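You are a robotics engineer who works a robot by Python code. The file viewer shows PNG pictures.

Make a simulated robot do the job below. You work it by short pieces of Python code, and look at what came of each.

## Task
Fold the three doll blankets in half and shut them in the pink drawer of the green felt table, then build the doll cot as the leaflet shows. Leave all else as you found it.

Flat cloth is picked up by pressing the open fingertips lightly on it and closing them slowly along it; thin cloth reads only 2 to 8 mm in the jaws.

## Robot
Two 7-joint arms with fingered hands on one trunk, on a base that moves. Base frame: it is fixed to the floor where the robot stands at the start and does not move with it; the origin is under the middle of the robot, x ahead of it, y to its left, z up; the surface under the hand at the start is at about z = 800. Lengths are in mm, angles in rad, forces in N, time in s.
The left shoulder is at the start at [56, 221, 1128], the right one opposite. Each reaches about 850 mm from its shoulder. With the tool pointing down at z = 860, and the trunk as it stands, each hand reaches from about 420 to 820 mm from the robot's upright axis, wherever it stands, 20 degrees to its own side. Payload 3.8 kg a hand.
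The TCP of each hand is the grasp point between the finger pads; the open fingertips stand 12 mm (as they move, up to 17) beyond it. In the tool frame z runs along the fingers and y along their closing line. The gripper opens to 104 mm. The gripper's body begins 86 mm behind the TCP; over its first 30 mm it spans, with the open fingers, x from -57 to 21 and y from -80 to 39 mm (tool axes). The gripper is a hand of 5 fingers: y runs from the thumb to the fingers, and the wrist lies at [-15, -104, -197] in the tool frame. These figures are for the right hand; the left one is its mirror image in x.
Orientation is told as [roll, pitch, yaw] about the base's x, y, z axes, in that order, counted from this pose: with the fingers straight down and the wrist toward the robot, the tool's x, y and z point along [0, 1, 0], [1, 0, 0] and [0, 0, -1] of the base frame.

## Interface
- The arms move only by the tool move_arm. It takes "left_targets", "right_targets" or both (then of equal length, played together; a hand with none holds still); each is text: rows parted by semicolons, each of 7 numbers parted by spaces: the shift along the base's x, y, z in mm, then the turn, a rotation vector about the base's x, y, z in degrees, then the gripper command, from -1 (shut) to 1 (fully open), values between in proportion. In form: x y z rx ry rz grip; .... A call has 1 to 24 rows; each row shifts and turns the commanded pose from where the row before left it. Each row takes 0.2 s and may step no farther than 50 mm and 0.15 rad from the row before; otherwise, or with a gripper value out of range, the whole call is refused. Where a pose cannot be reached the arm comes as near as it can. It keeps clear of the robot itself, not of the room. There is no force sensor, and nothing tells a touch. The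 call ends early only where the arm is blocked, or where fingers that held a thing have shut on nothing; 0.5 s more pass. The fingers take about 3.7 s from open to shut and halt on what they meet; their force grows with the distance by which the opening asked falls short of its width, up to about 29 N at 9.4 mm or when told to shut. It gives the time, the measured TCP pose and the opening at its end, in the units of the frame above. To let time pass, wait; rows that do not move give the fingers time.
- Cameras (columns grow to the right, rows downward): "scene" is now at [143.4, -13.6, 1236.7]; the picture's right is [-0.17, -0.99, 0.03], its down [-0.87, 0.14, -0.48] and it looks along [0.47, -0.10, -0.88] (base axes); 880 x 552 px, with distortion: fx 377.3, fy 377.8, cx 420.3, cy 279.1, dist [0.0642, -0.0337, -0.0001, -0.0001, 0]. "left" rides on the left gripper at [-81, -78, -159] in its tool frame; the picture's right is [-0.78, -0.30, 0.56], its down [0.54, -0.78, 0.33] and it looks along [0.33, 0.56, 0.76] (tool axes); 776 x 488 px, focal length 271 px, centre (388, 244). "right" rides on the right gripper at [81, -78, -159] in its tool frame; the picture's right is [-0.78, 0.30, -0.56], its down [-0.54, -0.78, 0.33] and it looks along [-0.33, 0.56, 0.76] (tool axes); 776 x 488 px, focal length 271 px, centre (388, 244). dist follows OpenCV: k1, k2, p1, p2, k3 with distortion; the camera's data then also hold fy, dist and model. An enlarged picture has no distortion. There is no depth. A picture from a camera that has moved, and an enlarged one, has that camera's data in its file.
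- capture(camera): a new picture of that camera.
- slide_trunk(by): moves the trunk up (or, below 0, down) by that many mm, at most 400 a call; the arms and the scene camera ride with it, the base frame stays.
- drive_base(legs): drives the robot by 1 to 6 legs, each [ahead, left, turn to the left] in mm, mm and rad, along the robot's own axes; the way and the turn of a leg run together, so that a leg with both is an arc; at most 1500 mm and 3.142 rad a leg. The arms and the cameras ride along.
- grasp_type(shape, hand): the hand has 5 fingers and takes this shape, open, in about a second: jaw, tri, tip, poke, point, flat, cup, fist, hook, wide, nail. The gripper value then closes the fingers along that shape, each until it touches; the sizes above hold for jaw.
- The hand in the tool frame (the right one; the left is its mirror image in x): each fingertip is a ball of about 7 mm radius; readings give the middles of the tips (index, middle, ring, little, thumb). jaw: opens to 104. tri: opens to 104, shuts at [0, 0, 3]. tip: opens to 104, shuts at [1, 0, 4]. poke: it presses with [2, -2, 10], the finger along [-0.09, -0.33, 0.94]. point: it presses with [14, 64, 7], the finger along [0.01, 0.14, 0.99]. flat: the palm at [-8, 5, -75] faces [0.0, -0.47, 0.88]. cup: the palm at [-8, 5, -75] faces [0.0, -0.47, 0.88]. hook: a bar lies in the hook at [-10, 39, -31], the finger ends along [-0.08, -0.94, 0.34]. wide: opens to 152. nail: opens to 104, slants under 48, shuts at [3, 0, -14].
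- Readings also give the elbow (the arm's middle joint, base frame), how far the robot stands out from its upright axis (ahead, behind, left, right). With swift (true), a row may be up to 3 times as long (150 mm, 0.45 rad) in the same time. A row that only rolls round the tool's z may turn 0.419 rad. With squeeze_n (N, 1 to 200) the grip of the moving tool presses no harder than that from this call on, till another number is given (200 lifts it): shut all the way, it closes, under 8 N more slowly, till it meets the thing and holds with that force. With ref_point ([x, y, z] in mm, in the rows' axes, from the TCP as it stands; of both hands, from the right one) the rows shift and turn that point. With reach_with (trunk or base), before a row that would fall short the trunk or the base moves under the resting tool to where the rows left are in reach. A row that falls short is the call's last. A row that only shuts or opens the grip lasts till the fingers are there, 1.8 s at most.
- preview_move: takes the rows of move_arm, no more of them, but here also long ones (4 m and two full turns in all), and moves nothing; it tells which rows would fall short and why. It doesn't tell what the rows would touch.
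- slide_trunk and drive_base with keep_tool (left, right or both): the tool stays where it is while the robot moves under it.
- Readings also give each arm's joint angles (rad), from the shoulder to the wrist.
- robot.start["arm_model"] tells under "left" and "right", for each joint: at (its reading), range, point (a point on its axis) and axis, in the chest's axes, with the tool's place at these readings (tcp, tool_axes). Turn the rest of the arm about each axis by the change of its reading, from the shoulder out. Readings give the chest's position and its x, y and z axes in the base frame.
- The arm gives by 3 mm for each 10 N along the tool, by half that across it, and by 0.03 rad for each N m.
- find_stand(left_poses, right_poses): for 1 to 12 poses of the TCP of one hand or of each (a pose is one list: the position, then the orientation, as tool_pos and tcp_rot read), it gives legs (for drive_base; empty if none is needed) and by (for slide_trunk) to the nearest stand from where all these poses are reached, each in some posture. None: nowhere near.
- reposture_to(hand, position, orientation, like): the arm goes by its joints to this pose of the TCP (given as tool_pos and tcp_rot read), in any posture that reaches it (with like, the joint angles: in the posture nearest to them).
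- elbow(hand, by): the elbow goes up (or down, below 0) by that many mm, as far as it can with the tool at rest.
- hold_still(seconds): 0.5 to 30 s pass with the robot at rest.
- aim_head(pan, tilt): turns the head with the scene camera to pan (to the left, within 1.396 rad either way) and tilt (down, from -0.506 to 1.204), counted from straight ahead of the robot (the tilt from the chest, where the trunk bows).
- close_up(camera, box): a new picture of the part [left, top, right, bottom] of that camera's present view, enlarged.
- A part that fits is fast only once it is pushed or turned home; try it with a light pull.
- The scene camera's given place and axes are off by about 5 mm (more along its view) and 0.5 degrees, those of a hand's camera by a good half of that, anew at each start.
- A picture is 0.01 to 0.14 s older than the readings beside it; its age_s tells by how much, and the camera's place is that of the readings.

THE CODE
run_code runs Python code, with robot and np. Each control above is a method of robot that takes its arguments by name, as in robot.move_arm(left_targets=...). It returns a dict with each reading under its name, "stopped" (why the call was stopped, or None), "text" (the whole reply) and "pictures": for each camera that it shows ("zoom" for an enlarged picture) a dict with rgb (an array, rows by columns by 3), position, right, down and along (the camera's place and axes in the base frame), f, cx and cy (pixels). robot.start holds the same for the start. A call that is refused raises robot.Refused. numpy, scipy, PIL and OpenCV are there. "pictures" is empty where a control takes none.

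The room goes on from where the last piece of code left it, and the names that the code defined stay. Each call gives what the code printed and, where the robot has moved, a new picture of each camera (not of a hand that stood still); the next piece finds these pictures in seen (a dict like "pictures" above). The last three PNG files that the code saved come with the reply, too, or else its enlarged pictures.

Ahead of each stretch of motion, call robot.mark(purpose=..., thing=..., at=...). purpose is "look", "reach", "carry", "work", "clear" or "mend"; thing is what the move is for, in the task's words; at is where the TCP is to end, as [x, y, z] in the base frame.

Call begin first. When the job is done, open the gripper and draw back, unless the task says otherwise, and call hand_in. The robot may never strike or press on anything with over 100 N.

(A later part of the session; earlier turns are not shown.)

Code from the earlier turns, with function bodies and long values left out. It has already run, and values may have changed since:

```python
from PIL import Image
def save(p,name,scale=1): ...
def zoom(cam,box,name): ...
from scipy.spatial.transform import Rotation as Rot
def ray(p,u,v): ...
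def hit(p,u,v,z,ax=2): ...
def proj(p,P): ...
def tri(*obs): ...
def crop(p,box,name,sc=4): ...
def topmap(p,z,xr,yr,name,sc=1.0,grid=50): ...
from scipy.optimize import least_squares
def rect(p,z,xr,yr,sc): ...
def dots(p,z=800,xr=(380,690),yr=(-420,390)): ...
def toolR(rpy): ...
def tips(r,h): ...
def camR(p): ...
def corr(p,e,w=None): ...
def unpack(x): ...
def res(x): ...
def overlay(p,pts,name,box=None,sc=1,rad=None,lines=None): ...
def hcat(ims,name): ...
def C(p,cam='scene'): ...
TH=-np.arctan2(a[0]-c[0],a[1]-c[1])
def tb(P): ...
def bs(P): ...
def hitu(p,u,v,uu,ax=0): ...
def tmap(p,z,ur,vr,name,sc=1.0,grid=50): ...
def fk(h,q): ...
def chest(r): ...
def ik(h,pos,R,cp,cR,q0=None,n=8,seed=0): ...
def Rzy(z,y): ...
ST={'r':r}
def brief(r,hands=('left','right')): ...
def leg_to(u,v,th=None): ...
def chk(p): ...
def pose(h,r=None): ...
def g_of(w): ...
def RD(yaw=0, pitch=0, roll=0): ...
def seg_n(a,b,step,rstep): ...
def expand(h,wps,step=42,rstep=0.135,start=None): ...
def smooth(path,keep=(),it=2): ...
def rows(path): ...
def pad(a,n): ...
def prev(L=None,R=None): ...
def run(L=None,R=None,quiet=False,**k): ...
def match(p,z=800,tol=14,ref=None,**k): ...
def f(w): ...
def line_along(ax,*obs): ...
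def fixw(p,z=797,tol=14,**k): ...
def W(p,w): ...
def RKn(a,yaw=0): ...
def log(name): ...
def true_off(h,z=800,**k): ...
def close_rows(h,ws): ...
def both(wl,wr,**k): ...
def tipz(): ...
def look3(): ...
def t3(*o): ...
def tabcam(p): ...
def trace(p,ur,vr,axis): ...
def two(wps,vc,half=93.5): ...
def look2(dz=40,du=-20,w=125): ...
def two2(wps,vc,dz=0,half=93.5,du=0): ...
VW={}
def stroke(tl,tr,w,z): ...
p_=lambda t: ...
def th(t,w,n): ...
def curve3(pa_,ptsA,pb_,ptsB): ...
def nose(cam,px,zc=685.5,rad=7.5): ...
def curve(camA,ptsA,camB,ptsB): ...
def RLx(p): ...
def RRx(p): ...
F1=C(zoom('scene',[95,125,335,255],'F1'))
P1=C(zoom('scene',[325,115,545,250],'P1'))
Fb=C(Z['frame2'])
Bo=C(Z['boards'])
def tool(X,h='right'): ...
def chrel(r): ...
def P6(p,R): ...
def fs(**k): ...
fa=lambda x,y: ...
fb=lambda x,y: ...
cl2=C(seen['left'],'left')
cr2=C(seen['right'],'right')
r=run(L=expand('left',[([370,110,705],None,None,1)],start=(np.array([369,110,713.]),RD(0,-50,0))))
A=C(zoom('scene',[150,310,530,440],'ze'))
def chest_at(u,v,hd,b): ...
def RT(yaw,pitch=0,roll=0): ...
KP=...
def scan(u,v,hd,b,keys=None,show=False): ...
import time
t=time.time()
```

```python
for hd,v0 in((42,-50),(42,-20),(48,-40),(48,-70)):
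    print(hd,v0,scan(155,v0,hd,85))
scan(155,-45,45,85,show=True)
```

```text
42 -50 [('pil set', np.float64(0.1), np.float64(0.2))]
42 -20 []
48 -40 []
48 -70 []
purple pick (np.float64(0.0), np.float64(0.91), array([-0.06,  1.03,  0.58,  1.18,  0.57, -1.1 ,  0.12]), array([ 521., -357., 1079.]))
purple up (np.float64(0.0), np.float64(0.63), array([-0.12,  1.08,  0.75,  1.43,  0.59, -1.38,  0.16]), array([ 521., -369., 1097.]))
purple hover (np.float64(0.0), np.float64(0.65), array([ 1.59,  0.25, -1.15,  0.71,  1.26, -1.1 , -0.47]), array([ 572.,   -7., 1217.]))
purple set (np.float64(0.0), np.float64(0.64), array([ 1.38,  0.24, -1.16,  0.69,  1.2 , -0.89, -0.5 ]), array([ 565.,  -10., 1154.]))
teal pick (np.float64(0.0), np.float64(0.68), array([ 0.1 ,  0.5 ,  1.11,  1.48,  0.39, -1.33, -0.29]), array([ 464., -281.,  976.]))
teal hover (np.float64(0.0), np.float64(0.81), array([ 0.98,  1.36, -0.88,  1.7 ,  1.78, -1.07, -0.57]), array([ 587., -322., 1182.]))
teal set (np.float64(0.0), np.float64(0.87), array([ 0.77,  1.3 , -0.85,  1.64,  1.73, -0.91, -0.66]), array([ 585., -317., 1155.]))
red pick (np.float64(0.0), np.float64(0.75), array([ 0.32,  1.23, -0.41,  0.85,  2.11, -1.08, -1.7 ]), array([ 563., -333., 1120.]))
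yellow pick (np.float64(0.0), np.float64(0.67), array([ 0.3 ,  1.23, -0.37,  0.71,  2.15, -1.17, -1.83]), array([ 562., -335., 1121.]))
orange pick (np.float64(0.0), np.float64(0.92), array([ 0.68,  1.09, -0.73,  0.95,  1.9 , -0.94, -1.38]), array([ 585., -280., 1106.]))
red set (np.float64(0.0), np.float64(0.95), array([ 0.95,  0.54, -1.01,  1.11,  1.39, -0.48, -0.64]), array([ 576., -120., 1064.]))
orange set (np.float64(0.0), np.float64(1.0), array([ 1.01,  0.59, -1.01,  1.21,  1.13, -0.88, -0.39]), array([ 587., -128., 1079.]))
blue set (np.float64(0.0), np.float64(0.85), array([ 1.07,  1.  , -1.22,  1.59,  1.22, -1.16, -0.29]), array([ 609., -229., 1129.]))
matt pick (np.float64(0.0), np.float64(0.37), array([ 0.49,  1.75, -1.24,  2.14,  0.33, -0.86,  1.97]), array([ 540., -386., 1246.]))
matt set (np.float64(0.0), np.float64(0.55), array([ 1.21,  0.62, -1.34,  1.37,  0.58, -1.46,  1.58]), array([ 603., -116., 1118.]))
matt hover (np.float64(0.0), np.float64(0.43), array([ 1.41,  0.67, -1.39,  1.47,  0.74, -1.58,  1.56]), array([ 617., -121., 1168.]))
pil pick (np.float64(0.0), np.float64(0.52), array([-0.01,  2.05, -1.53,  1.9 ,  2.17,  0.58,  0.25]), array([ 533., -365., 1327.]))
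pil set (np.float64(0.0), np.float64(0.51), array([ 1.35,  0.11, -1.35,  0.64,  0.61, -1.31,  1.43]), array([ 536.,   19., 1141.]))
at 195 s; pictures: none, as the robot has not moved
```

```python
SU,SV,SH=155,-45,45
def before(p,R):   # table pose wanted after the drive -> table pose now
    Rh=Rot.from_euler('z',-SH,degrees=True).as_matrix();b=tb([*ST['r']['robot x, y, heading'][:2],0])
    return b+Rh@(np.array(p)-[SU,SV,0]),Rh@R
pLp,RLpk=before([430,443,900],RD(-10,-25,0));pRp,RRp=before([710,-150,1010],RD(18,0,-8));print(pLp,pRp)
pl_=expand('left',[((345,110,707),RD(0,-50,0),g_of(14),1),((308,110,720),RD(-4,-46,0),g_of(22),1),((280,105,755),RD(-10,-41,0),g_of(30),1),((272,95,800),RD(-17,-37,0),g_of(38),1),((285,78,843),RD(-24,-33,0),g_of(46),1),((315,55,875),RD(-31,-30,0),g_of(54),1),(pLp,RLpk,g_of(80),4)],start=(np.array([370,110,705.]),RD(0,-50,0)))
pr_=expand('right',[(pRp,RRp,g_of(40),10)])
q=prev(L=pl_,R=pr_)
if 'every row is in reach' in q['text']:
    robot.mark(purpose='clear',thing='pink drawer',at=bs(pLp).tolist())
    r=run(L=pl_,R=pr_)
print(leg_to(SU,SV,TH+np.radians(SH)))
```

```text
[401.681  -6.596 900.   ] [ 180.357 -623.9   1010.   ]
every row is in reach
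left fingertips at the last pose, as now bent (base frame): [[399.0, -64.0, 901.0], [414.0, -56.0, 902.0], [428.0, -48.0, 905.0], [440.0, -36.0, 916.0], [393.0, -41.0, 892.0]]
right fingertips at the last pose, as now bent (base frame): [[137.0, -651.0, 1006.0], [127.0, -665.0, 1008.0], [119.0, -679.0, 1014.0], [114.0, -691.0, 1029.0], [88.0, -625.0, 1008.0]]
t 198.7 stopped None base [-154.2, -141.2, -0.112] tb [-137.8 -157.2]
left uvz [401.2  -6.6 899.6] rot [-0.004, -0.431, -1.07] w 81.9 q [1.368, 1.063, -1.747, 1.653, 2.585, -0.305, -1.332] elb [  54.  304. 1168.]
right uvz [ 180.6 -624.3 1010.7] rot [-0.141, -0.002, -0.583] w 39.5 q [0.874, 2.194, -1.054, 2.435, 1.033, -0.89, 1.127] elb [-203. -632. 1333.]
  err left [-0.5  0.  -0.4] [ 0.1  0.3 -0.1]
  err right [ 0.3 -0.4  0.7] [-0.1 -0.1 -0.1]
[321.75848083886916, -8.221091710623947, 0.7878674783395271]
at 199 s; pictures: scene, right, left
```

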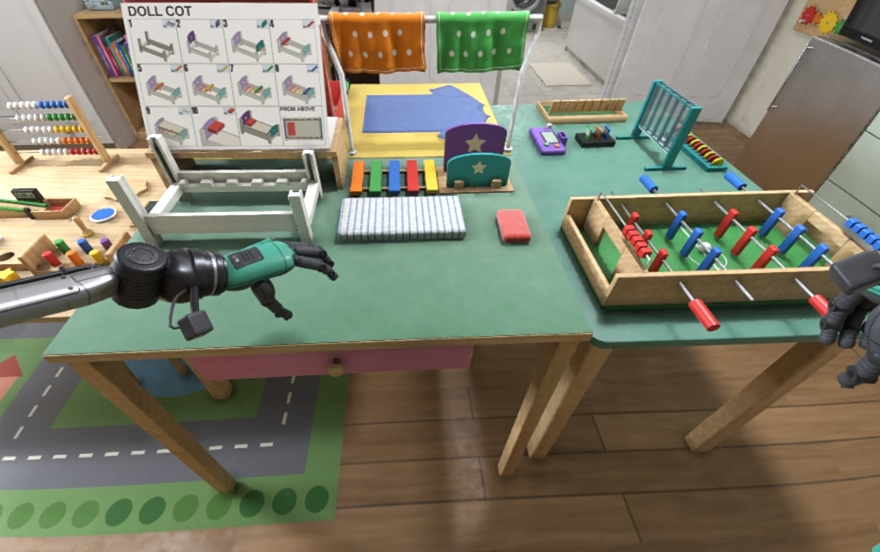

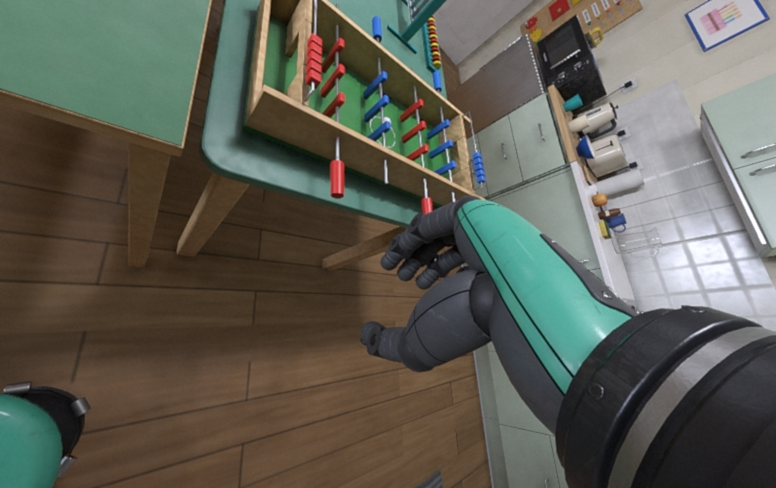

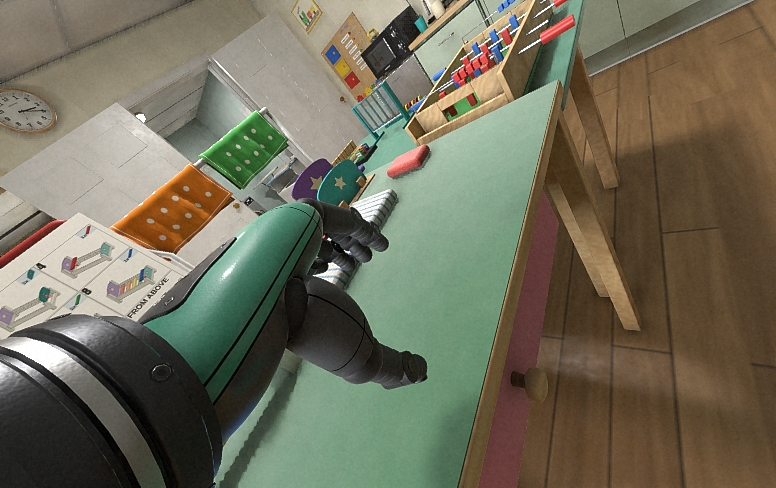

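```python
log('before cot drive')
VW['P1']=P1;VW['F1']=F1
robot.mark(purpose='reach',thing='purple headboard',at=bs([710,-150,1010]).tolist())
r=robot.drive_base(legs=[leg_to(SU,SV,TH+np.radians(SH))]);brief(r)
r=robot.aim_head(pan=-0.73,tilt=0.68);brief(r)
print(chrel(r),np.degrees(r['robot x, y, heading'][2]-TH))
```

```text
t 206.8 stopped stopped in leg 1: the robot was blocked; the commanded pose is now the measured one base [137.8, -69.2, 0.637] tb [144.5 -53.7]
left uvz [434.1 425.  900.1] rot [-0.004, -0.431, -0.321] w 81.9 q [1.367, 1.063, -1.747, 1.653, 2.585, -0.305, -1.332] elb [ -31.  416. 1168.]
right uvz [ 692.5 -177.7 1010.7] rot [-0.143, -0.001, 0.166] w 39.5 q [0.873, 2.194, -1.054, 2.435, 1.033, -0.89, 1.127] elb [ 416. -444. 1333.]
t 208.2 stopped None base [137.8, -69.2, 0.637] tb [144.5 -53.7]
left uvz [434.5 425.1 899.9] rot [-0.004, -0.431, -0.321] w 81.9 q [1.367, 1.063, -1.747, 1.653, 2.585, -0.305, -1.332] elb [ -31.  416. 1168.]
right uvz [ 692.8 -177.4 1010.4] rot [-0.143, -0.001, 0.166] w 39.5 q [0.873, 2.194, -1.054, 2.435, 1.033, -0.89, 1.127] elb [ 416. -444. 1333.]
(array([  -8.9,    1.8, 1221.3]), array([0. , 4.1, 0. ]), [-293.0, 164.0]) 42.77305753082895
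at 208 s; pictures: scene, right, left
```

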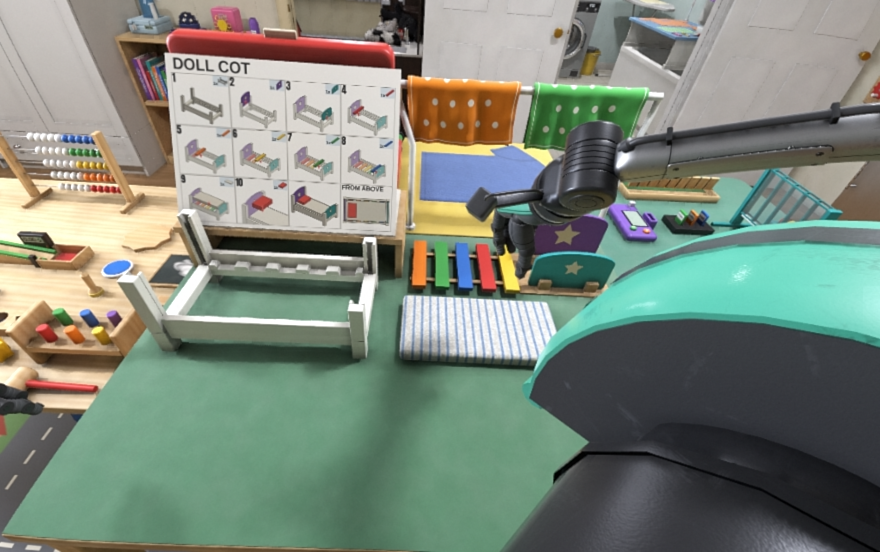

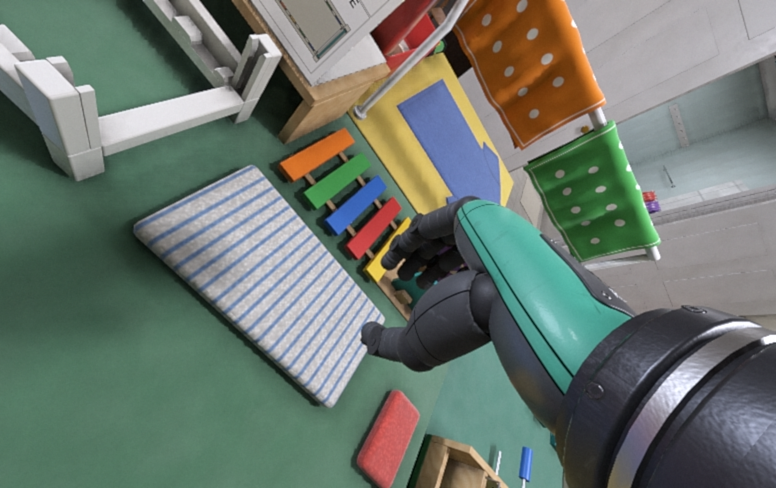

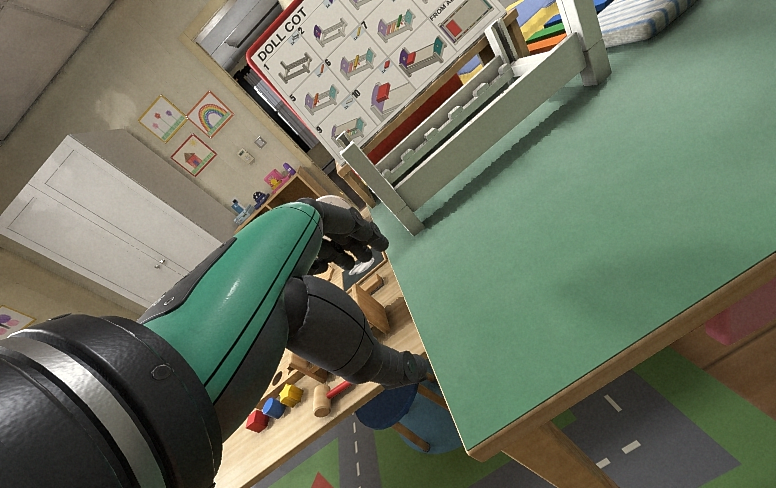

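```python
sc=C(seen['scene']);print('table edge',[tb(hit(sc,*px,795)).round(1) for px in[(5,535),(200,543)]])
F2=C(zoom('scene',[110,195,390,370],'F2'))
P2=C(zoom('scene',[390,205,630,375],'P2'))
print(scan(136,-50,50,85),scan(136,-60,52,85))
```

```text
table edge [array([373.9, 449.6, 795. ]), array([376.7, 211.9, 795. ])]
[] []
at 208 s; pictures: F2.png, P2.png
```

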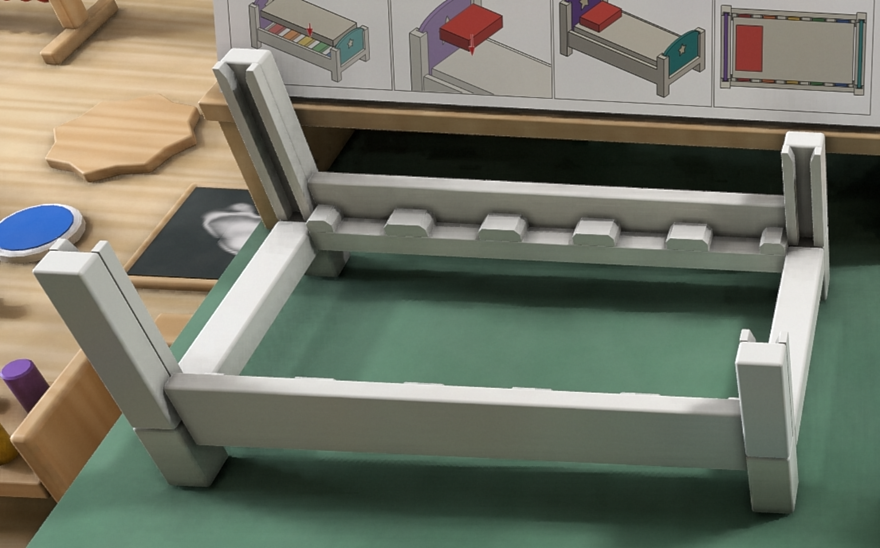

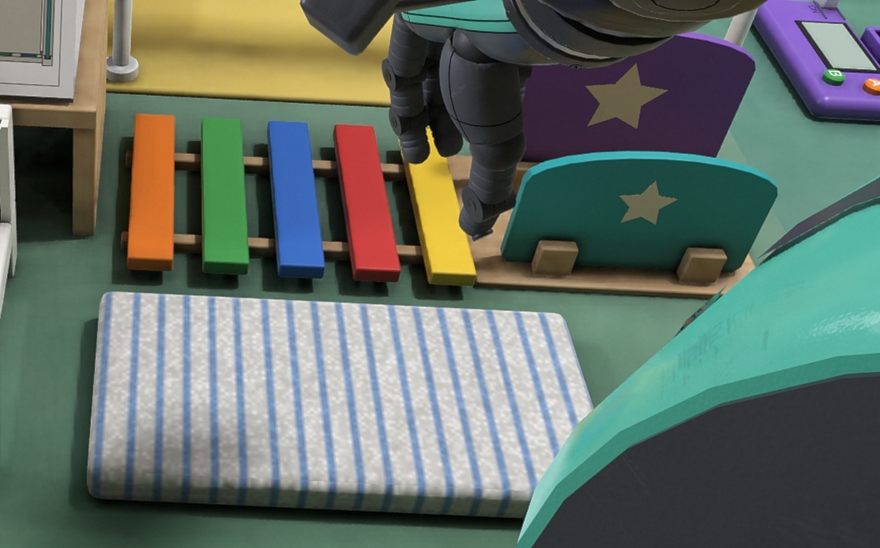

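```python
VW['F2']=F2;VW['P2']=P2
VW['R1a']=C(zoom('right',[0,0,300,190],'R1a'),'right')
VW['R1b']=C(zoom('right',[260,110,450,300],'R1b'),'right')
VW['L1a']=C(zoom('left',[315,110,455,250],'L1a'),'left')
log('cot stand 0')
robot.mark(purpose='mend',thing='stand clear of the green felt table',at=bs([690,-110,1010]).tolist())
r=robot.drive_base(legs=[leg_to(136,-58,TH+np.radians(50))]);brief(r)
print(chrel(r),np.degrees(r['robot x, y, heading'][2]-TH))
```

```text
t 209.6 stopped None base [125.1, -71.2, 0.763] tb [132.1 -57.1]
left uvz [363.7 453.5 899.7] rot [-0.003, -0.433, -0.196] w 81.9 q [1.367, 1.063, -1.747, 1.653, 2.585, -0.305, -1.332] elb [ -96.  387. 1168.]
right uvz [ 695.8 -111.7 1010.8] rot [-0.143, -0.002, 0.291] w 39.5 q [0.873, 2.194, -1.054, 2.435, 1.033, -0.89, 1.127] elb [ 456. -412. 1333.]
(array([  -7.1,   -1.6, 1221.2]), array([-0. ,  4.1,  0. ]), [-293.0, 164.0]) 49.99232574947733
at 210 s; pictures: scene, right, left, R1a.png, R1b.png, L1a.png
```

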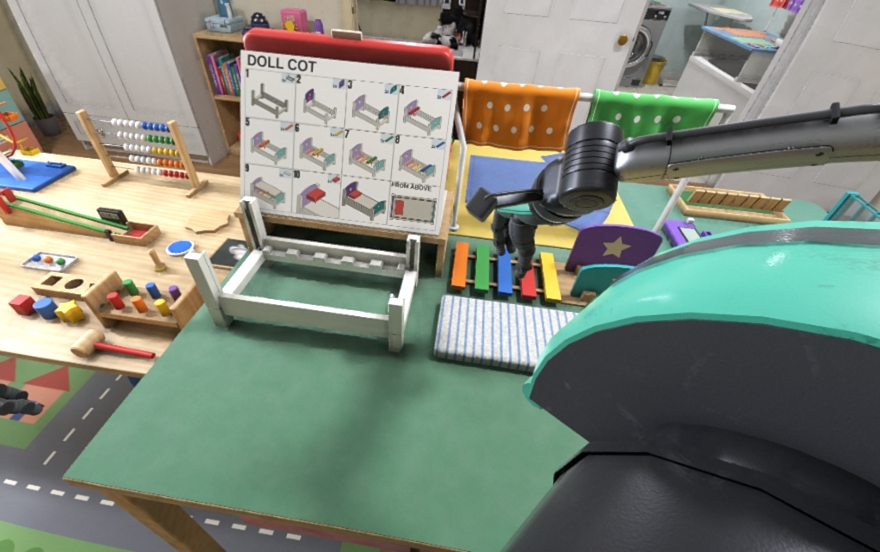

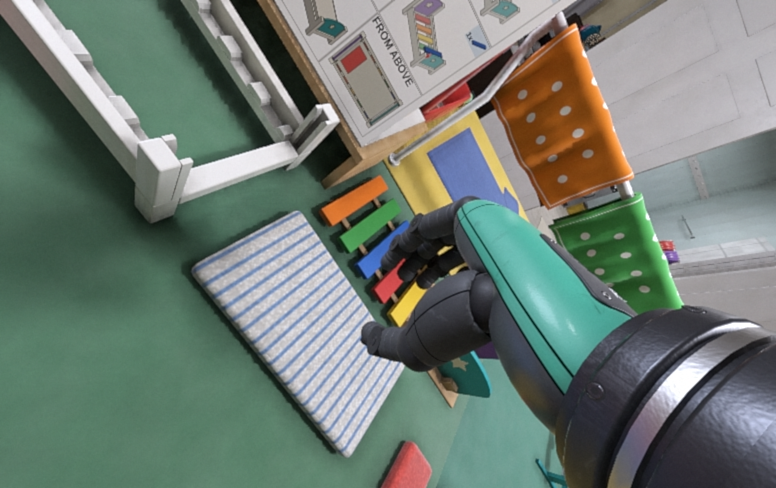

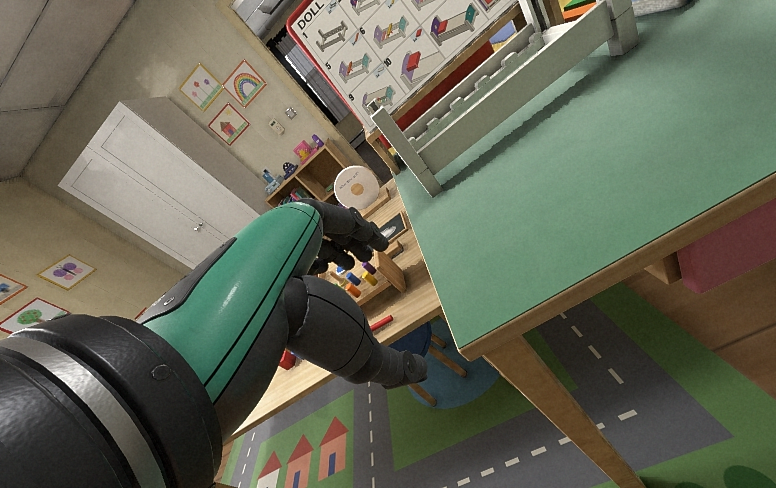

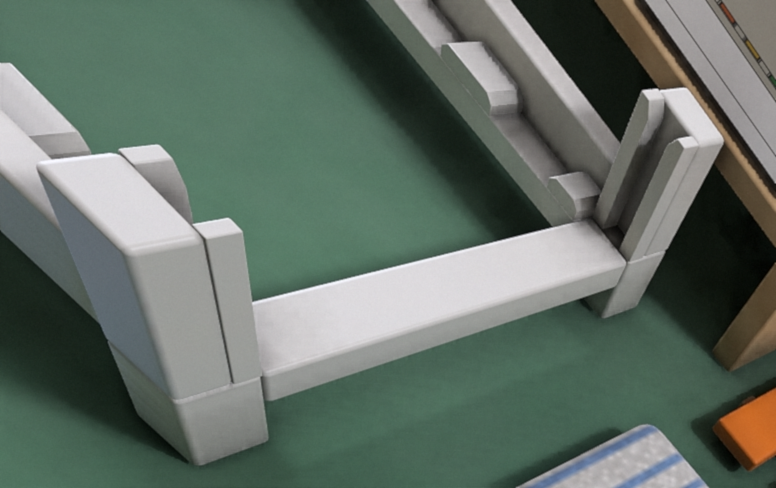

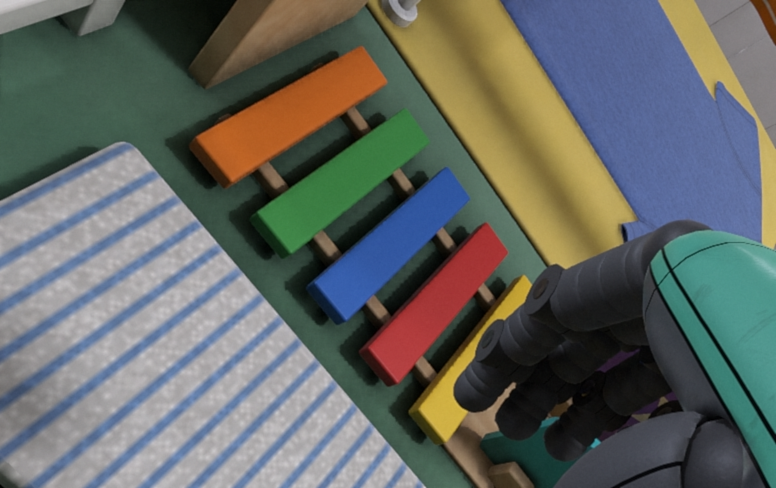

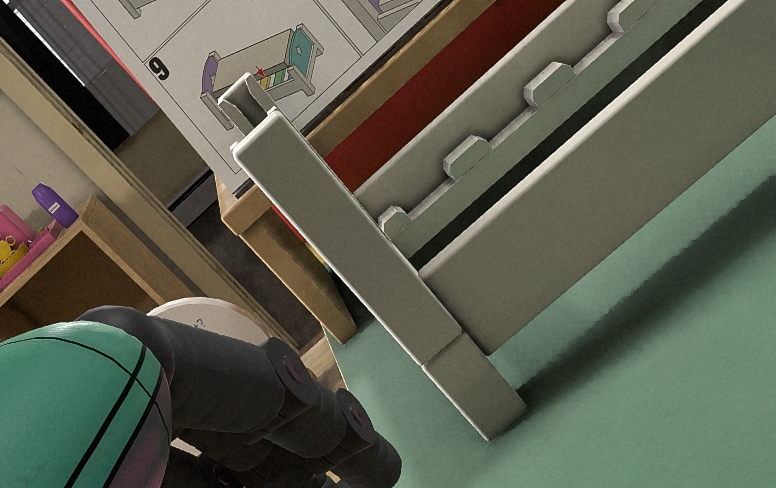

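```python
log('cot stand')
VW['F3']=F3=C(zoom('scene',[175,190,435,355],'F3'))
VW['R2a']=R2a=C(zoom('right',[90,0,370,230],'R2a'),'right')
VW['L2a']=L2a=C(zoom('left',[350,0,650,205],'L2a'),'left')
```

```text
at 210 s; pictures: F3.png, R2a.png, L2a.png
```

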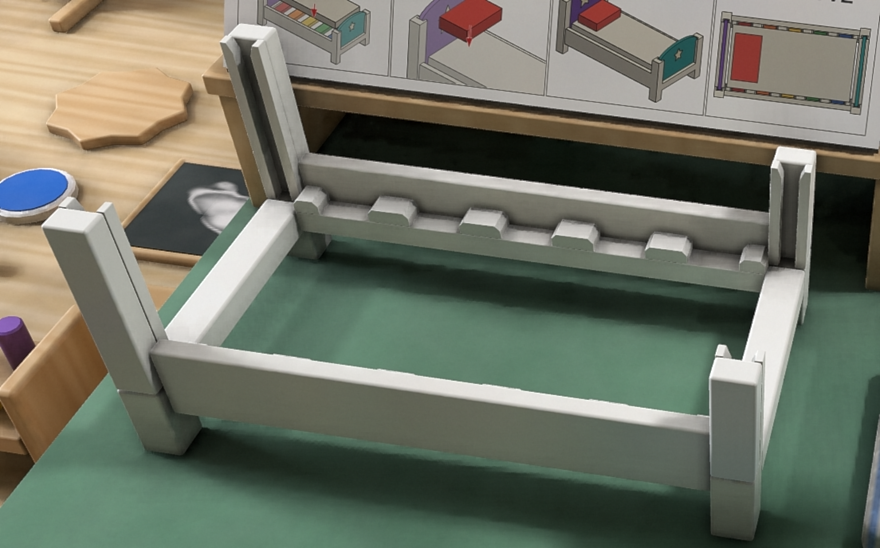

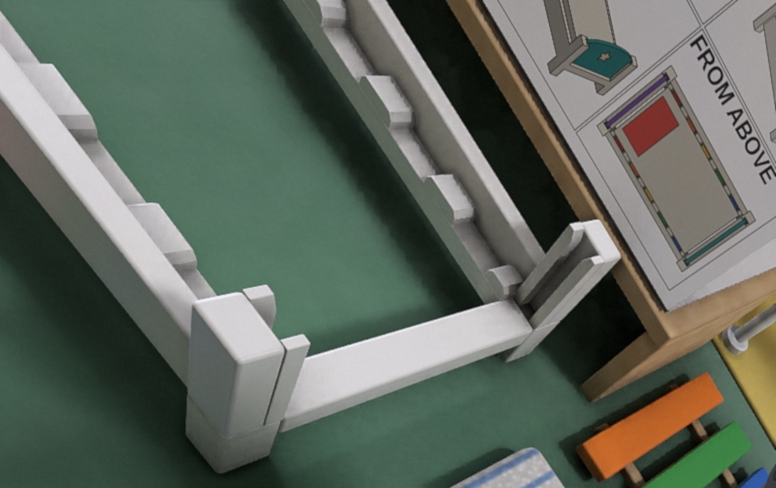

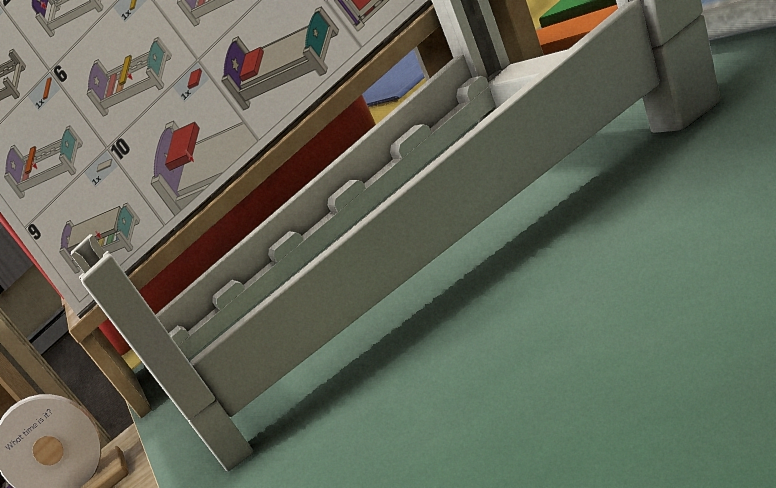

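```python
PN=dict(uc=753,vc=222,yaw=0,z0=795,Lh=165,pw=12,Do=98,Db=83,Dc=74,zs=49,zt=167,zf=125,zr=75,zrb=30,Dro=94,ct=4)
def mp(P,a,b,z):
    c,s=np.cos(np.radians(P['yaw'])),np.sin(np.radians(P['yaw']))
    return bs([P['uc']+c*a-s*b,P['vc']+s*a+c*b,P['z0']+z])
def ev(P,e): return mp(P,*eval(e,{'np':np},dict(P)))
OB={
'F3':[('-Do,Lh+pw,zt',41,223),('-Do,Lh-pw,zt',86,231),('-Db,Lh+pw,zt',58,207),('-Db,Lh-pw,zt',103,213),('-Do,Lh+pw,zs',118,390),('-Do,Lh-pw,zs',157,397),('-Do,Lh+pw,0',148,449),('-Do,Lh-pw,0',184,456),('-Dc,Lh-pw,0',202,428),
 ('Do,Lh+pw,zt',238,24),('Do,Lh-pw,zt',276,28),('Do,-Lh+pw,zf',777,147),('Do,-Lh-pw,zf',817,151),('-Do,-Lh+pw,zf',710,377),('-Do,-Lh-pw,zf',758,382),('-Db,-Lh+pw,zf',713,358),('-Db,-Lh-pw,zf',759,362),
 ('-Do,-Lh+pw,zs',711,478),('-Do,-Lh-pw,zs',754,483),('-Do,-Lh+pw,0',711,536),('-Do,-Lh-pw,0',752,541),('-Dro,Lh-pw,zr',150,351),('-Dro,-Lh+pw,zr',710,430),('-Dro,Lh-pw,zrb',175,412),('-Dro,-Lh+pw,zrb',710,490)],
'R2a':[('-Do,-Lh+pw,zf',191,301),('-Db,-Lh+pw,zf',243,293),('-Db,-Lh-pw,zf',285,349),('-Do,-Lh-pw,zf',237,365),('-Dc,-Lh-pw,zf',311,343),('Do,-Lh+pw,zf',599,219),('Do,-Lh-pw,zf',621,256),('-Do,-Lh-pw,zs',222,441),('-Dc,-Lh-pw,zs',281,424),('-Do,-Lh-pw,0',218,473),('-Dc,-Lh-pw,0',268,456),('-Do,-Lh+pw,0',185,433),('Dc,-Lh-pw,0',507,363),('Do,-Lh-pw,0',530,354)],
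'R1a':[('-Do,-Lh+pw,zf',37,162),('-Db,-Lh+pw,zf',120,152),('-Db,-Lh-pw,zf',205,239),('-Do,-Lh-pw,zf',126,253),('-Dc,-Lh-pw+ct,zf',229,218),('-Dc,-Lh-pw,zf',244,231),('-Dc,-Lh+pw,zf',158,144),('-Dc,-Lh+pw-ct,zf',172,157),('-Do,-Lh-pw,zs',173,402),('-Dc,-Lh-pw,zs',262,379),('-Do,-Lh-pw,0',196,466),('-Dc,-Lh-pw,0',269,442),('-Do,-Lh+pw,zs',108,341),
 ('Do,-Lh+pw,zf',687,87),('Do,-Lh-pw,zf',726,139),('Dc,-Lh+pw,zf',641,90),('Dc,-Lh-pw,zf',686,149),('Dc,-Lh-pw,zs',626,263),('Do,-Lh-pw,zs',665,251),('Dc,-Lh-pw,0',604,319),('Do,-Lh-pw,0',637,307)],
'F2':[('-Do,Lh+pw,zt',33,270),('-Do,Lh-pw,zt',81,273),('-Db,Lh+pw,zt',52,250),('-Db,Lh-pw,zt',99,254),('-Do,Lh+pw,zs',134,428),('-Do,Lh-pw,zs',176,431),('-Do,Lh+pw,0',170,485),('-Do,Lh-pw,0',209,488),('Do,Lh+pw,zt',231,48),('Do,Lh-pw,zt',270,50),('Do,-Lh+pw,zf',785,131),('Do,-Lh-pw,zf',825,133),('-Do,-Lh+pw,zf',736,362),('-Do,-Lh-pw,zf',786,364),('-Do,-Lh+pw,zs',746,457),('-Do,-Lh-pw,zs',790,459),('-Do,-Lh+pw,0',753,512),('-Do,-Lh-pw,0',794,514)],
'F1':[('Do,Lh+pw,zt',203,73),('Do,Lh-pw,zt',241,72),('Do,-Lh+pw,zf',762,124),('Do,-Lh-pw,zf',799,123),('-Do,Lh+pw,zt',37,243),('-Do,Lh-pw,zt',84,243),('-Do,-Lh+pw,zf',704,293),('-Do,-Lh-pw,zf',749,292),('-Do,-Lh-pw,0',791,470),('-Do,-Lh-pw,zs',774,403),('-Do,Lh-pw,0',236,487),('-Do,Lh+pw,0',192,487),('-Do,-Lh+pw,0',750,471)],
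'Fb':[('Do,Lh+pw,zt',87,52),('Do,Lh-pw,zt',131,51),('Do,-Lh+pw,zf',657,80),('Do,-Lh-pw,zf',690,79),('-Do,Lh+pw,zt',83,210),('-Do,Lh-pw,zt',133,208),('-Do,-Lh+pw,zf',750,222),('-Do,-Lh-pw,zf',786,219),('-Do,-Lh-pw,0',779,405),('-Do,-Lh-pw,zs',781,339),('-Do,Lh-pw,0',237,494),('-Do,Lh+pw,0',195,498)],
'L2a':[('-Do,Lh+pw,zt',81,280),('-Do,Lh-pw,zt',108,255),('-Do,Lh+pw,zs',191,419),('-Do,Lh-pw,zs',216,399),('-Do,Lh+pw,0',228,472),('-Do,Lh-pw,0',252,452),('-Do,-Lh+pw,0',683,130),('-Dc,-Lh+pw,0',653,133),('-Do,-Lh-pw,0',719,104),('-Do,-Lh+pw,zs',665,44),('-Do,-Lh-pw,zs',701,13),('-Dro,Lh-pw,zrb',230,417),('-Dro,-Lh+pw,zrb',660,84),('Do,Lh-pw,zt',90,234)],
}
VW['Fb']=Fb
def fitframe(OB,P0,free,sig={}):
    vs=list(OB);x0=np.r_[[P0[k] for k in free],np.zeros(6*len(vs))]
    def un(x):
        P=dict(P0);P.update(dict(zip(free,x[:len(free)])));return P,{v:x[len(free)+6*i:len(free)+6*i+6] for i,v in enumerate(vs)}
    def f(x):
        P,ws=un(x);o=[]
        for v in vs:
            c=W(VW[v],ws[v]);o+=[(proj(c,ev(P,e))-[a,b])/1.0 for e,a,b in OB[v]];s=sig.get(v,1);o.append(ws[v]/(np.array([2.5,2.5,2.5,.3,.3,.3])*s))
        return np.concatenate(o)
    so=least_squares(f,x0,loss='soft_l1',f_scale=1.5);P,ws=un(so.x)
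    for v in vs:
        c=W(VW[v],ws[v]);e=np.array([proj(c,ev(P,e))-[a,b] for e,a,b in OB[v]]);print(v,tb(ws[v][:3]).round(1),tb(ws[v][3:]).round(2),'rms',np.sqrt((e**2).mean()).round(2),'max',np.abs(e).max().round(1))
    print({k:round(float(P[k]),1) for k in P});return P,ws
FP,WS=fitframe(OB,PN,list(PN))
```

```text
F3 [ 0.4 -2.2  0.6] [ 0.09 -0.21  0.04] rms 1.28 max 3.5
R2a [ 1.4  0.9 -0.2] [ 0.04  0.03 -0.12] rms 1.57 max 4.0
R1a [-0.   1.6 -0.3] [ 0.04 -0.15 -0.22] rms 1.6 max 3.6
F2 [0.2 0.4 1.5] [-0.07 -0.15 -0.08] rms 0.98 max 3.6
F1 [-2.4  2.4 -0.1] [-0.06 -0.27 -0.19] rms 1.21 max 3.1
Fb [-1.  -2.1 -1.9] [-0.19 -0.35  0.16] rms 1.4 max 3.8
L2a [ 1.2 -1.1  0.3] [-0.25 -0.25  0.36] rms 1.48 max 3.5
{'uc': 753.5, 'vc': 221.2, 'yaw': -0.0, 'z0': 799.4, 'Lh': 164.9, 'pw': 11.4, 'Do': 98.8, 'Db': 83.8, 'Dc': 76.0, 'zs': 49.2, 'zt': 164.6, 'zf': 124.6, 'zr': 76.9, 'zrb': 29.1, 'Dro': 91.2, 'ct': 3.4}
at 210 s; pictures: none, as the robot has not moved
```

```python
G1=W(C(zoom('scene',[310,228,425,300],'G1')),WS['F3'])
G2=W(C(zoom('right',[200,0,345,170],'G2'),'right'),WS['R2a'])
G3=W(C(zoom('right',[125,125,205,205],'G3'),'right'),WS['R2a'])
```

```text
at 210 s; pictures: G1.png, G2.png, G3.png
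```

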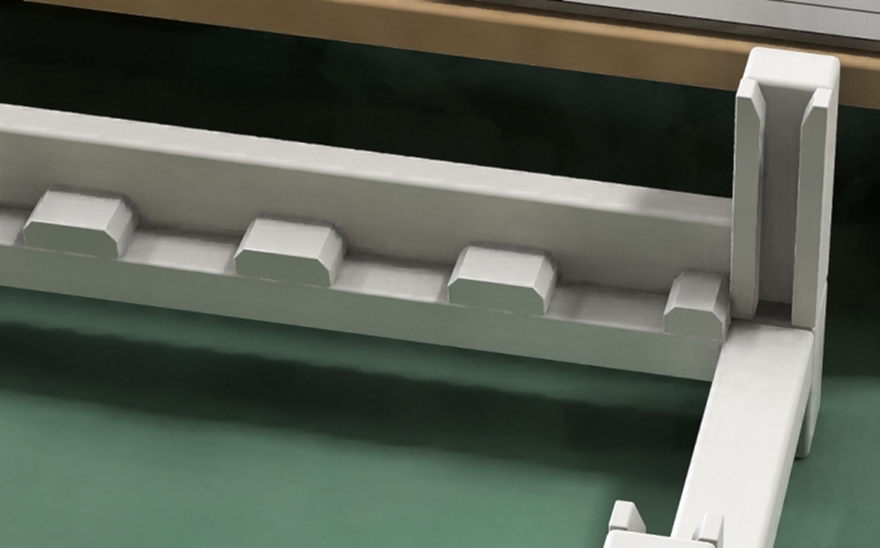

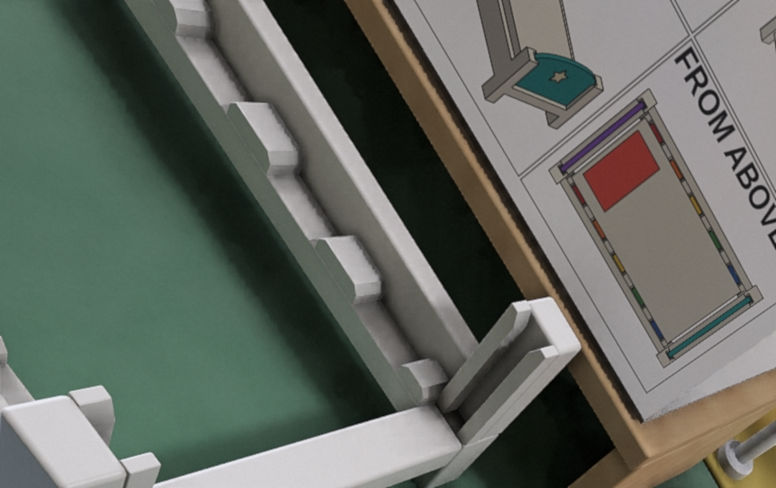

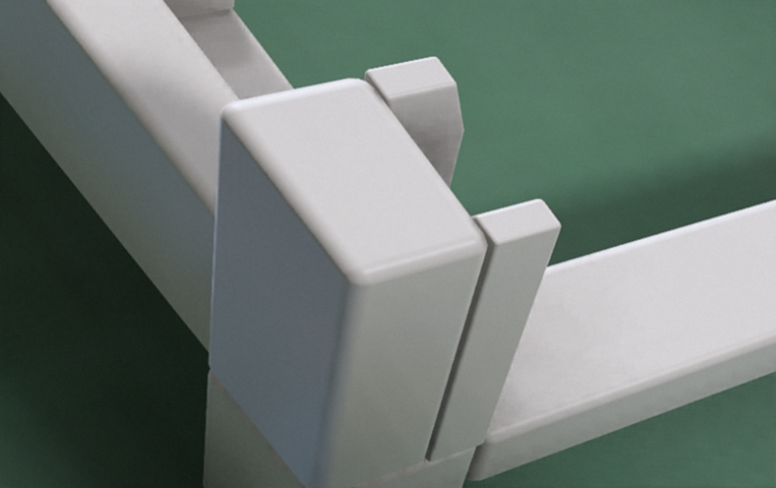

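```python
c0=np.array([FP['uc'],FP['vc'],FP['z0']])
def rel(o): X,e=t3(*o);return (X-c0).round(1),e
print('tooth4 top R inner',rel(((G1,533,286),(G2,355,287))),'top R back',rel(((G1,546,252),(G2,378,283))),'top L inner',rel(((G1,459,279),(G2,328,240))))
print('tooth3 top R inner',rel(((G1,320,258),(G2,268,150))),'base R',rel(((G1,330,287),(G2,272,176))))
print('tooth4 base R',rel(((G1,543,316),(G2,356,304))))
for Dl in(66,68,70):
    f=lambda px:(hitu(G1,*px,FP['uc']+Dl)-c0).round(1).tolist()[1:]
    print(Dl,[f(p) for p in[(118,258),(237,274),(330,287),(448,303),(543,316),(665,332),(533,286),(459,279),(545,297),(700,380)]])
f=lambda px:(hitu(G1,*px,FP['uc']+FP['Dc'])-c0).round(1).tolist()[1:]
print('slot',[f(p) for p in[(735,316),(754,318),(792,324),(811,328),(737,96),(750,97),(760,122),(801,128),(813,107),(828,109)]])
f=lambda px:(hit(G1,*px,FP['z0']+FP['zr'])-bs([FP['uc'],FP['vc'],0]))
print('rail top',[tb(f(p)).round(1) for p in[(400,152),(400,180)]])
PM=W(VW['P2'],WS['F2']);R1b=W(VW['R1b'],WS['R1a'])
print('orange top nearL',t3((PM,127,261),(R1b,196,137)),'nearR',t3((PM,173,262),(R1b,231,181)),'farL',t3((PM,136,114),(R1b,363,46)),'farR',t3((PM,174,115),(R1b,388,80)),'nearR bottom',t3((PM,172,271),(R1b,225,188)))
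print('green nearL',t3((PM,202,264),(R1b,256,211)),'nearR',t3((PM,248,265),(R1b,288,251)),'farL',t3((PM,202,118),(R1b,408,108)),'farR',t3((PM,241,119),(R1b,431,140)))
print('blue nearL',t3((PM,278,266),(R1b,312,281)),'nearR',t3((PM,324,267),(R1b,343,318)),'farL',t3((PM,269,122),(R1b,448,167)),'farR',t3((PM,307,123),(R1b,470,197)))
print('red nearL',t3((PM,353,269),(R1b,365,345)),'nearR',t3((PM,400,271),(R1b,395,381)),'farL',t3((PM,335,125),(R1b,488,222)),'farR',t3((PM,374,126),(R1b,508,251)))
print('yellow nearL',t3((PM,429,275),(R1b,415,407)),'nearR',t3((PM,476,276),(R1b,444,440)))
print('purple star',t3((PM,635,63),(W(P1,WS['F1']),604,77),(Bo,392,136)),'teal star',t3((PM,655,180),(W(P1,WS['F1']),620,186),(Bo,447,304)))
```

```text
tooth4 top R inner (array([  65.1, -101.3,   60.3]), array([0.8, 0.8])) top R back (array([  73.6, -103.3,   65.1]), array([1.3, 1.3])) top L inner (array([ 67.6, -79.6,  58.1]), array([0.1, 0.1]))
tooth3 top R inner (array([ 64.5, -42. ,  61.4]), array([0.2, 0.2])) base R (array([ 70.8, -41.9,  45.9]), array([0.2, 0.2]))
tooth4 base R (array([  70.3, -102.1,   46.4]), array([0.1, 0.1]))
66 [[16.7, 50.8], [-17.2, 50.7], [-43.5, 50.5], [-76.7, 50.3], [-103.3, 50.2], [-137.2, 50.3], [-100.7, 60.5], [-80.1, 59.5], [-104.0, 57.1], [-147.1, 34.5]]
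68 [[17.6, 49.0], [-16.4, 48.9], [-42.8, 48.7], [-76.1, 48.6], [-102.8, 48.4], [-136.8, 48.5], [-100.2, 58.7], [-79.6, 57.8], [-103.5, 55.4], [-146.8, 32.7]]
70 [[18.5, 47.2], [-15.6, 47.2], [-42.1, 46.9], [-75.5, 46.8], [-102.3, 46.7], [-136.4, 46.8], [-99.7, 57.0], [-79.0, 56.0], [-103.0, 53.7], [-146.5, 30.9]]
slot [[-154.8, 50.7], [-160.1, 50.9], [-170.7, 50.5], [-176.0, 50.0], [-153.6, 124.9], [-156.9, 125.1], [-159.8, 117.6], [-170.6, 117.3], [-173.4, 124.5], [-177.3, 124.4]]
rail top [array([ 95.8, -56.8, 876.3]), array([ 83.6, -60. , 876.3])]
orange top nearL (array([837.4, -29.5, 813.5]), array([0.7, 0.7])) nearR (array([832.7, -59.4, 819.2]), array([1., 1.])) farL (array([990.4, -31.3, 821.2]), array([0.1, 0.1])) farR (array([983.5, -59.3, 827.4]), array([0.3, 0.3])) nearR bottom (array([833. , -59.5, 810.5]), array([0.7, 0.7]))
green nearL (array([836.7, -79.2, 814.5]), array([0.5, 0.5])) nearR (array([ 831.4, -108. ,  820.9]), array([1.4, 1.4])) farL (array([999.4, -81.3, 814.4]), array([0.4, 0.4])) farR (array([ 983.8, -108.8,  827.1]), array([0.9, 0.9]))
blue nearL (array([ 832.1, -128.7,  820.1]), array([0.5, 0.5])) nearR (array([ 830.8, -157.4,  822.5]), array([1.6, 1.6])) farL (array([ 992.7, -131.3,  818.7]), array([0.5, 0.5])) farR (array([ 987.2, -158.3,  823.7]), array([1.2, 1.2]))
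red nearL (array([ 832.8, -177.9,  819.8]), array([0.7, 0.7])) nearR (array([ 835.2, -208.8,  817.4]), array([1.6, 1.6])) farL (array([1004.9, -183.8,  809.8]), array([0.3, 0.3])) farR (array([1002.2, -212. ,  812.1]), array([1.5, 1.5]))
yellow nearL (array([ 837. , -230.2,  813.7]), array([0.5, 0.5])) nearR (array([ 840.7, -262.2,  810.9]), array([1.2, 1.2]))
purple star (array([ 953.1, -369.2,  911.7]), array([1. , 1. , 1.7])) teal star (array([ 869.6, -370.1,  876.7]), array([1.1, 1.1, 1.9]))
at 210 s; pictures: none, as the robot has not moved
```

```python
RB=RD(0,0,-10)
hov=np.array([953,-367,962.])
pa=smooth(expand('right',[((900,-330,1000),RD(4,0,-10),None,7),((945,-362,980),RB,None,2),(hov,None,None,1)]),it=1)
full=pa+expand('right',[((953,-367,908),None,None,2),((953,-367,960),None,None,2),((800,-150,1060),RD(35,0,-10),None,3),((753,200,1090),RD(80,0,-10),None,3),((753,387,1090),RD(90,0,-10),None,2),((753,387,950),None,None,2)],start=pa[-1][:2])[1:]
q=prev(R=full)
if 'every row is in reach' in q['text']:
    robot.mark(purpose='reach',thing='purple headboard',at=bs([953,-367,908]).tolist())
    r=run(R=pa)
```

```text
every row is in reach
right fingertips at the last pose, as now bent (base frame): [[788.0, 329.0, 945.0], [805.0, 328.0, 948.0], [821.0, 327.0, 954.0], [834.0, 327.0, 969.0], [788.0, 274.0, 947.0]]
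t 212.3 stopped None base [125.2, -71.2, 0.763] tb [132.2 -57.1]
right uvz [ 953.3 -367.8  961.8] rot [-0.173, -0.002, -0.108] w 39.5 q [0.777, 1.805, -1.192, 1.131, 1.546, -0.646, 0.365] elb [ 535. -376. 1257.]
  err right [ 0.3 -0.8 -0.2] [ 0.1 -0.1  0.1]
at 212 s; pictures: scene, right
```

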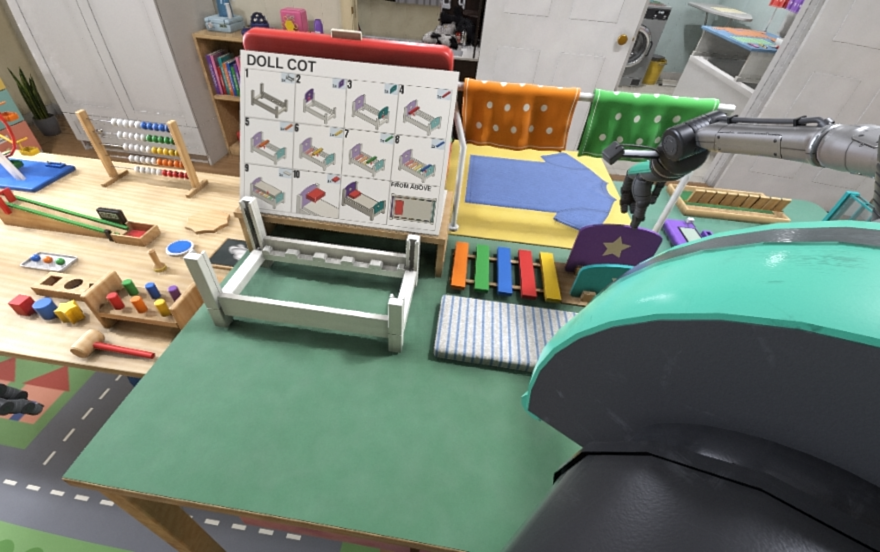

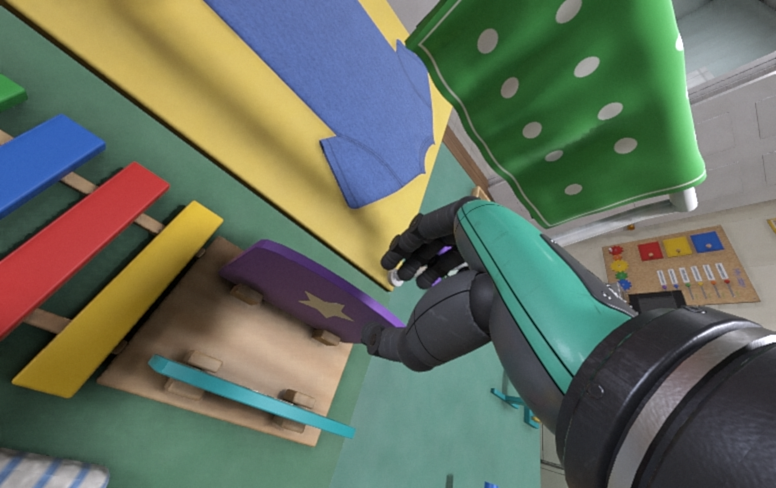

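```python
log('purple hover')
VW['B1']=B1=C(zoom('right',[130,225,430,455],'B1'),'right')
VW['B2']=B2=C(zoom('scene',[555,190,685,300],'B2'))
VW['B1s']=C(zoom('right',[0,100,260,420],'B1s'),'right')
VW['P3']=C(zoom('scene',[425,232,595,375],'P3'))
Image.open('B1.png').save('B1.png');Image.open('B2.png').save('B2.png');Image.open('P3.png').save('P3.png')
```

```text
at 212 s; pictures: B1.png, B2.png, P3.png
```

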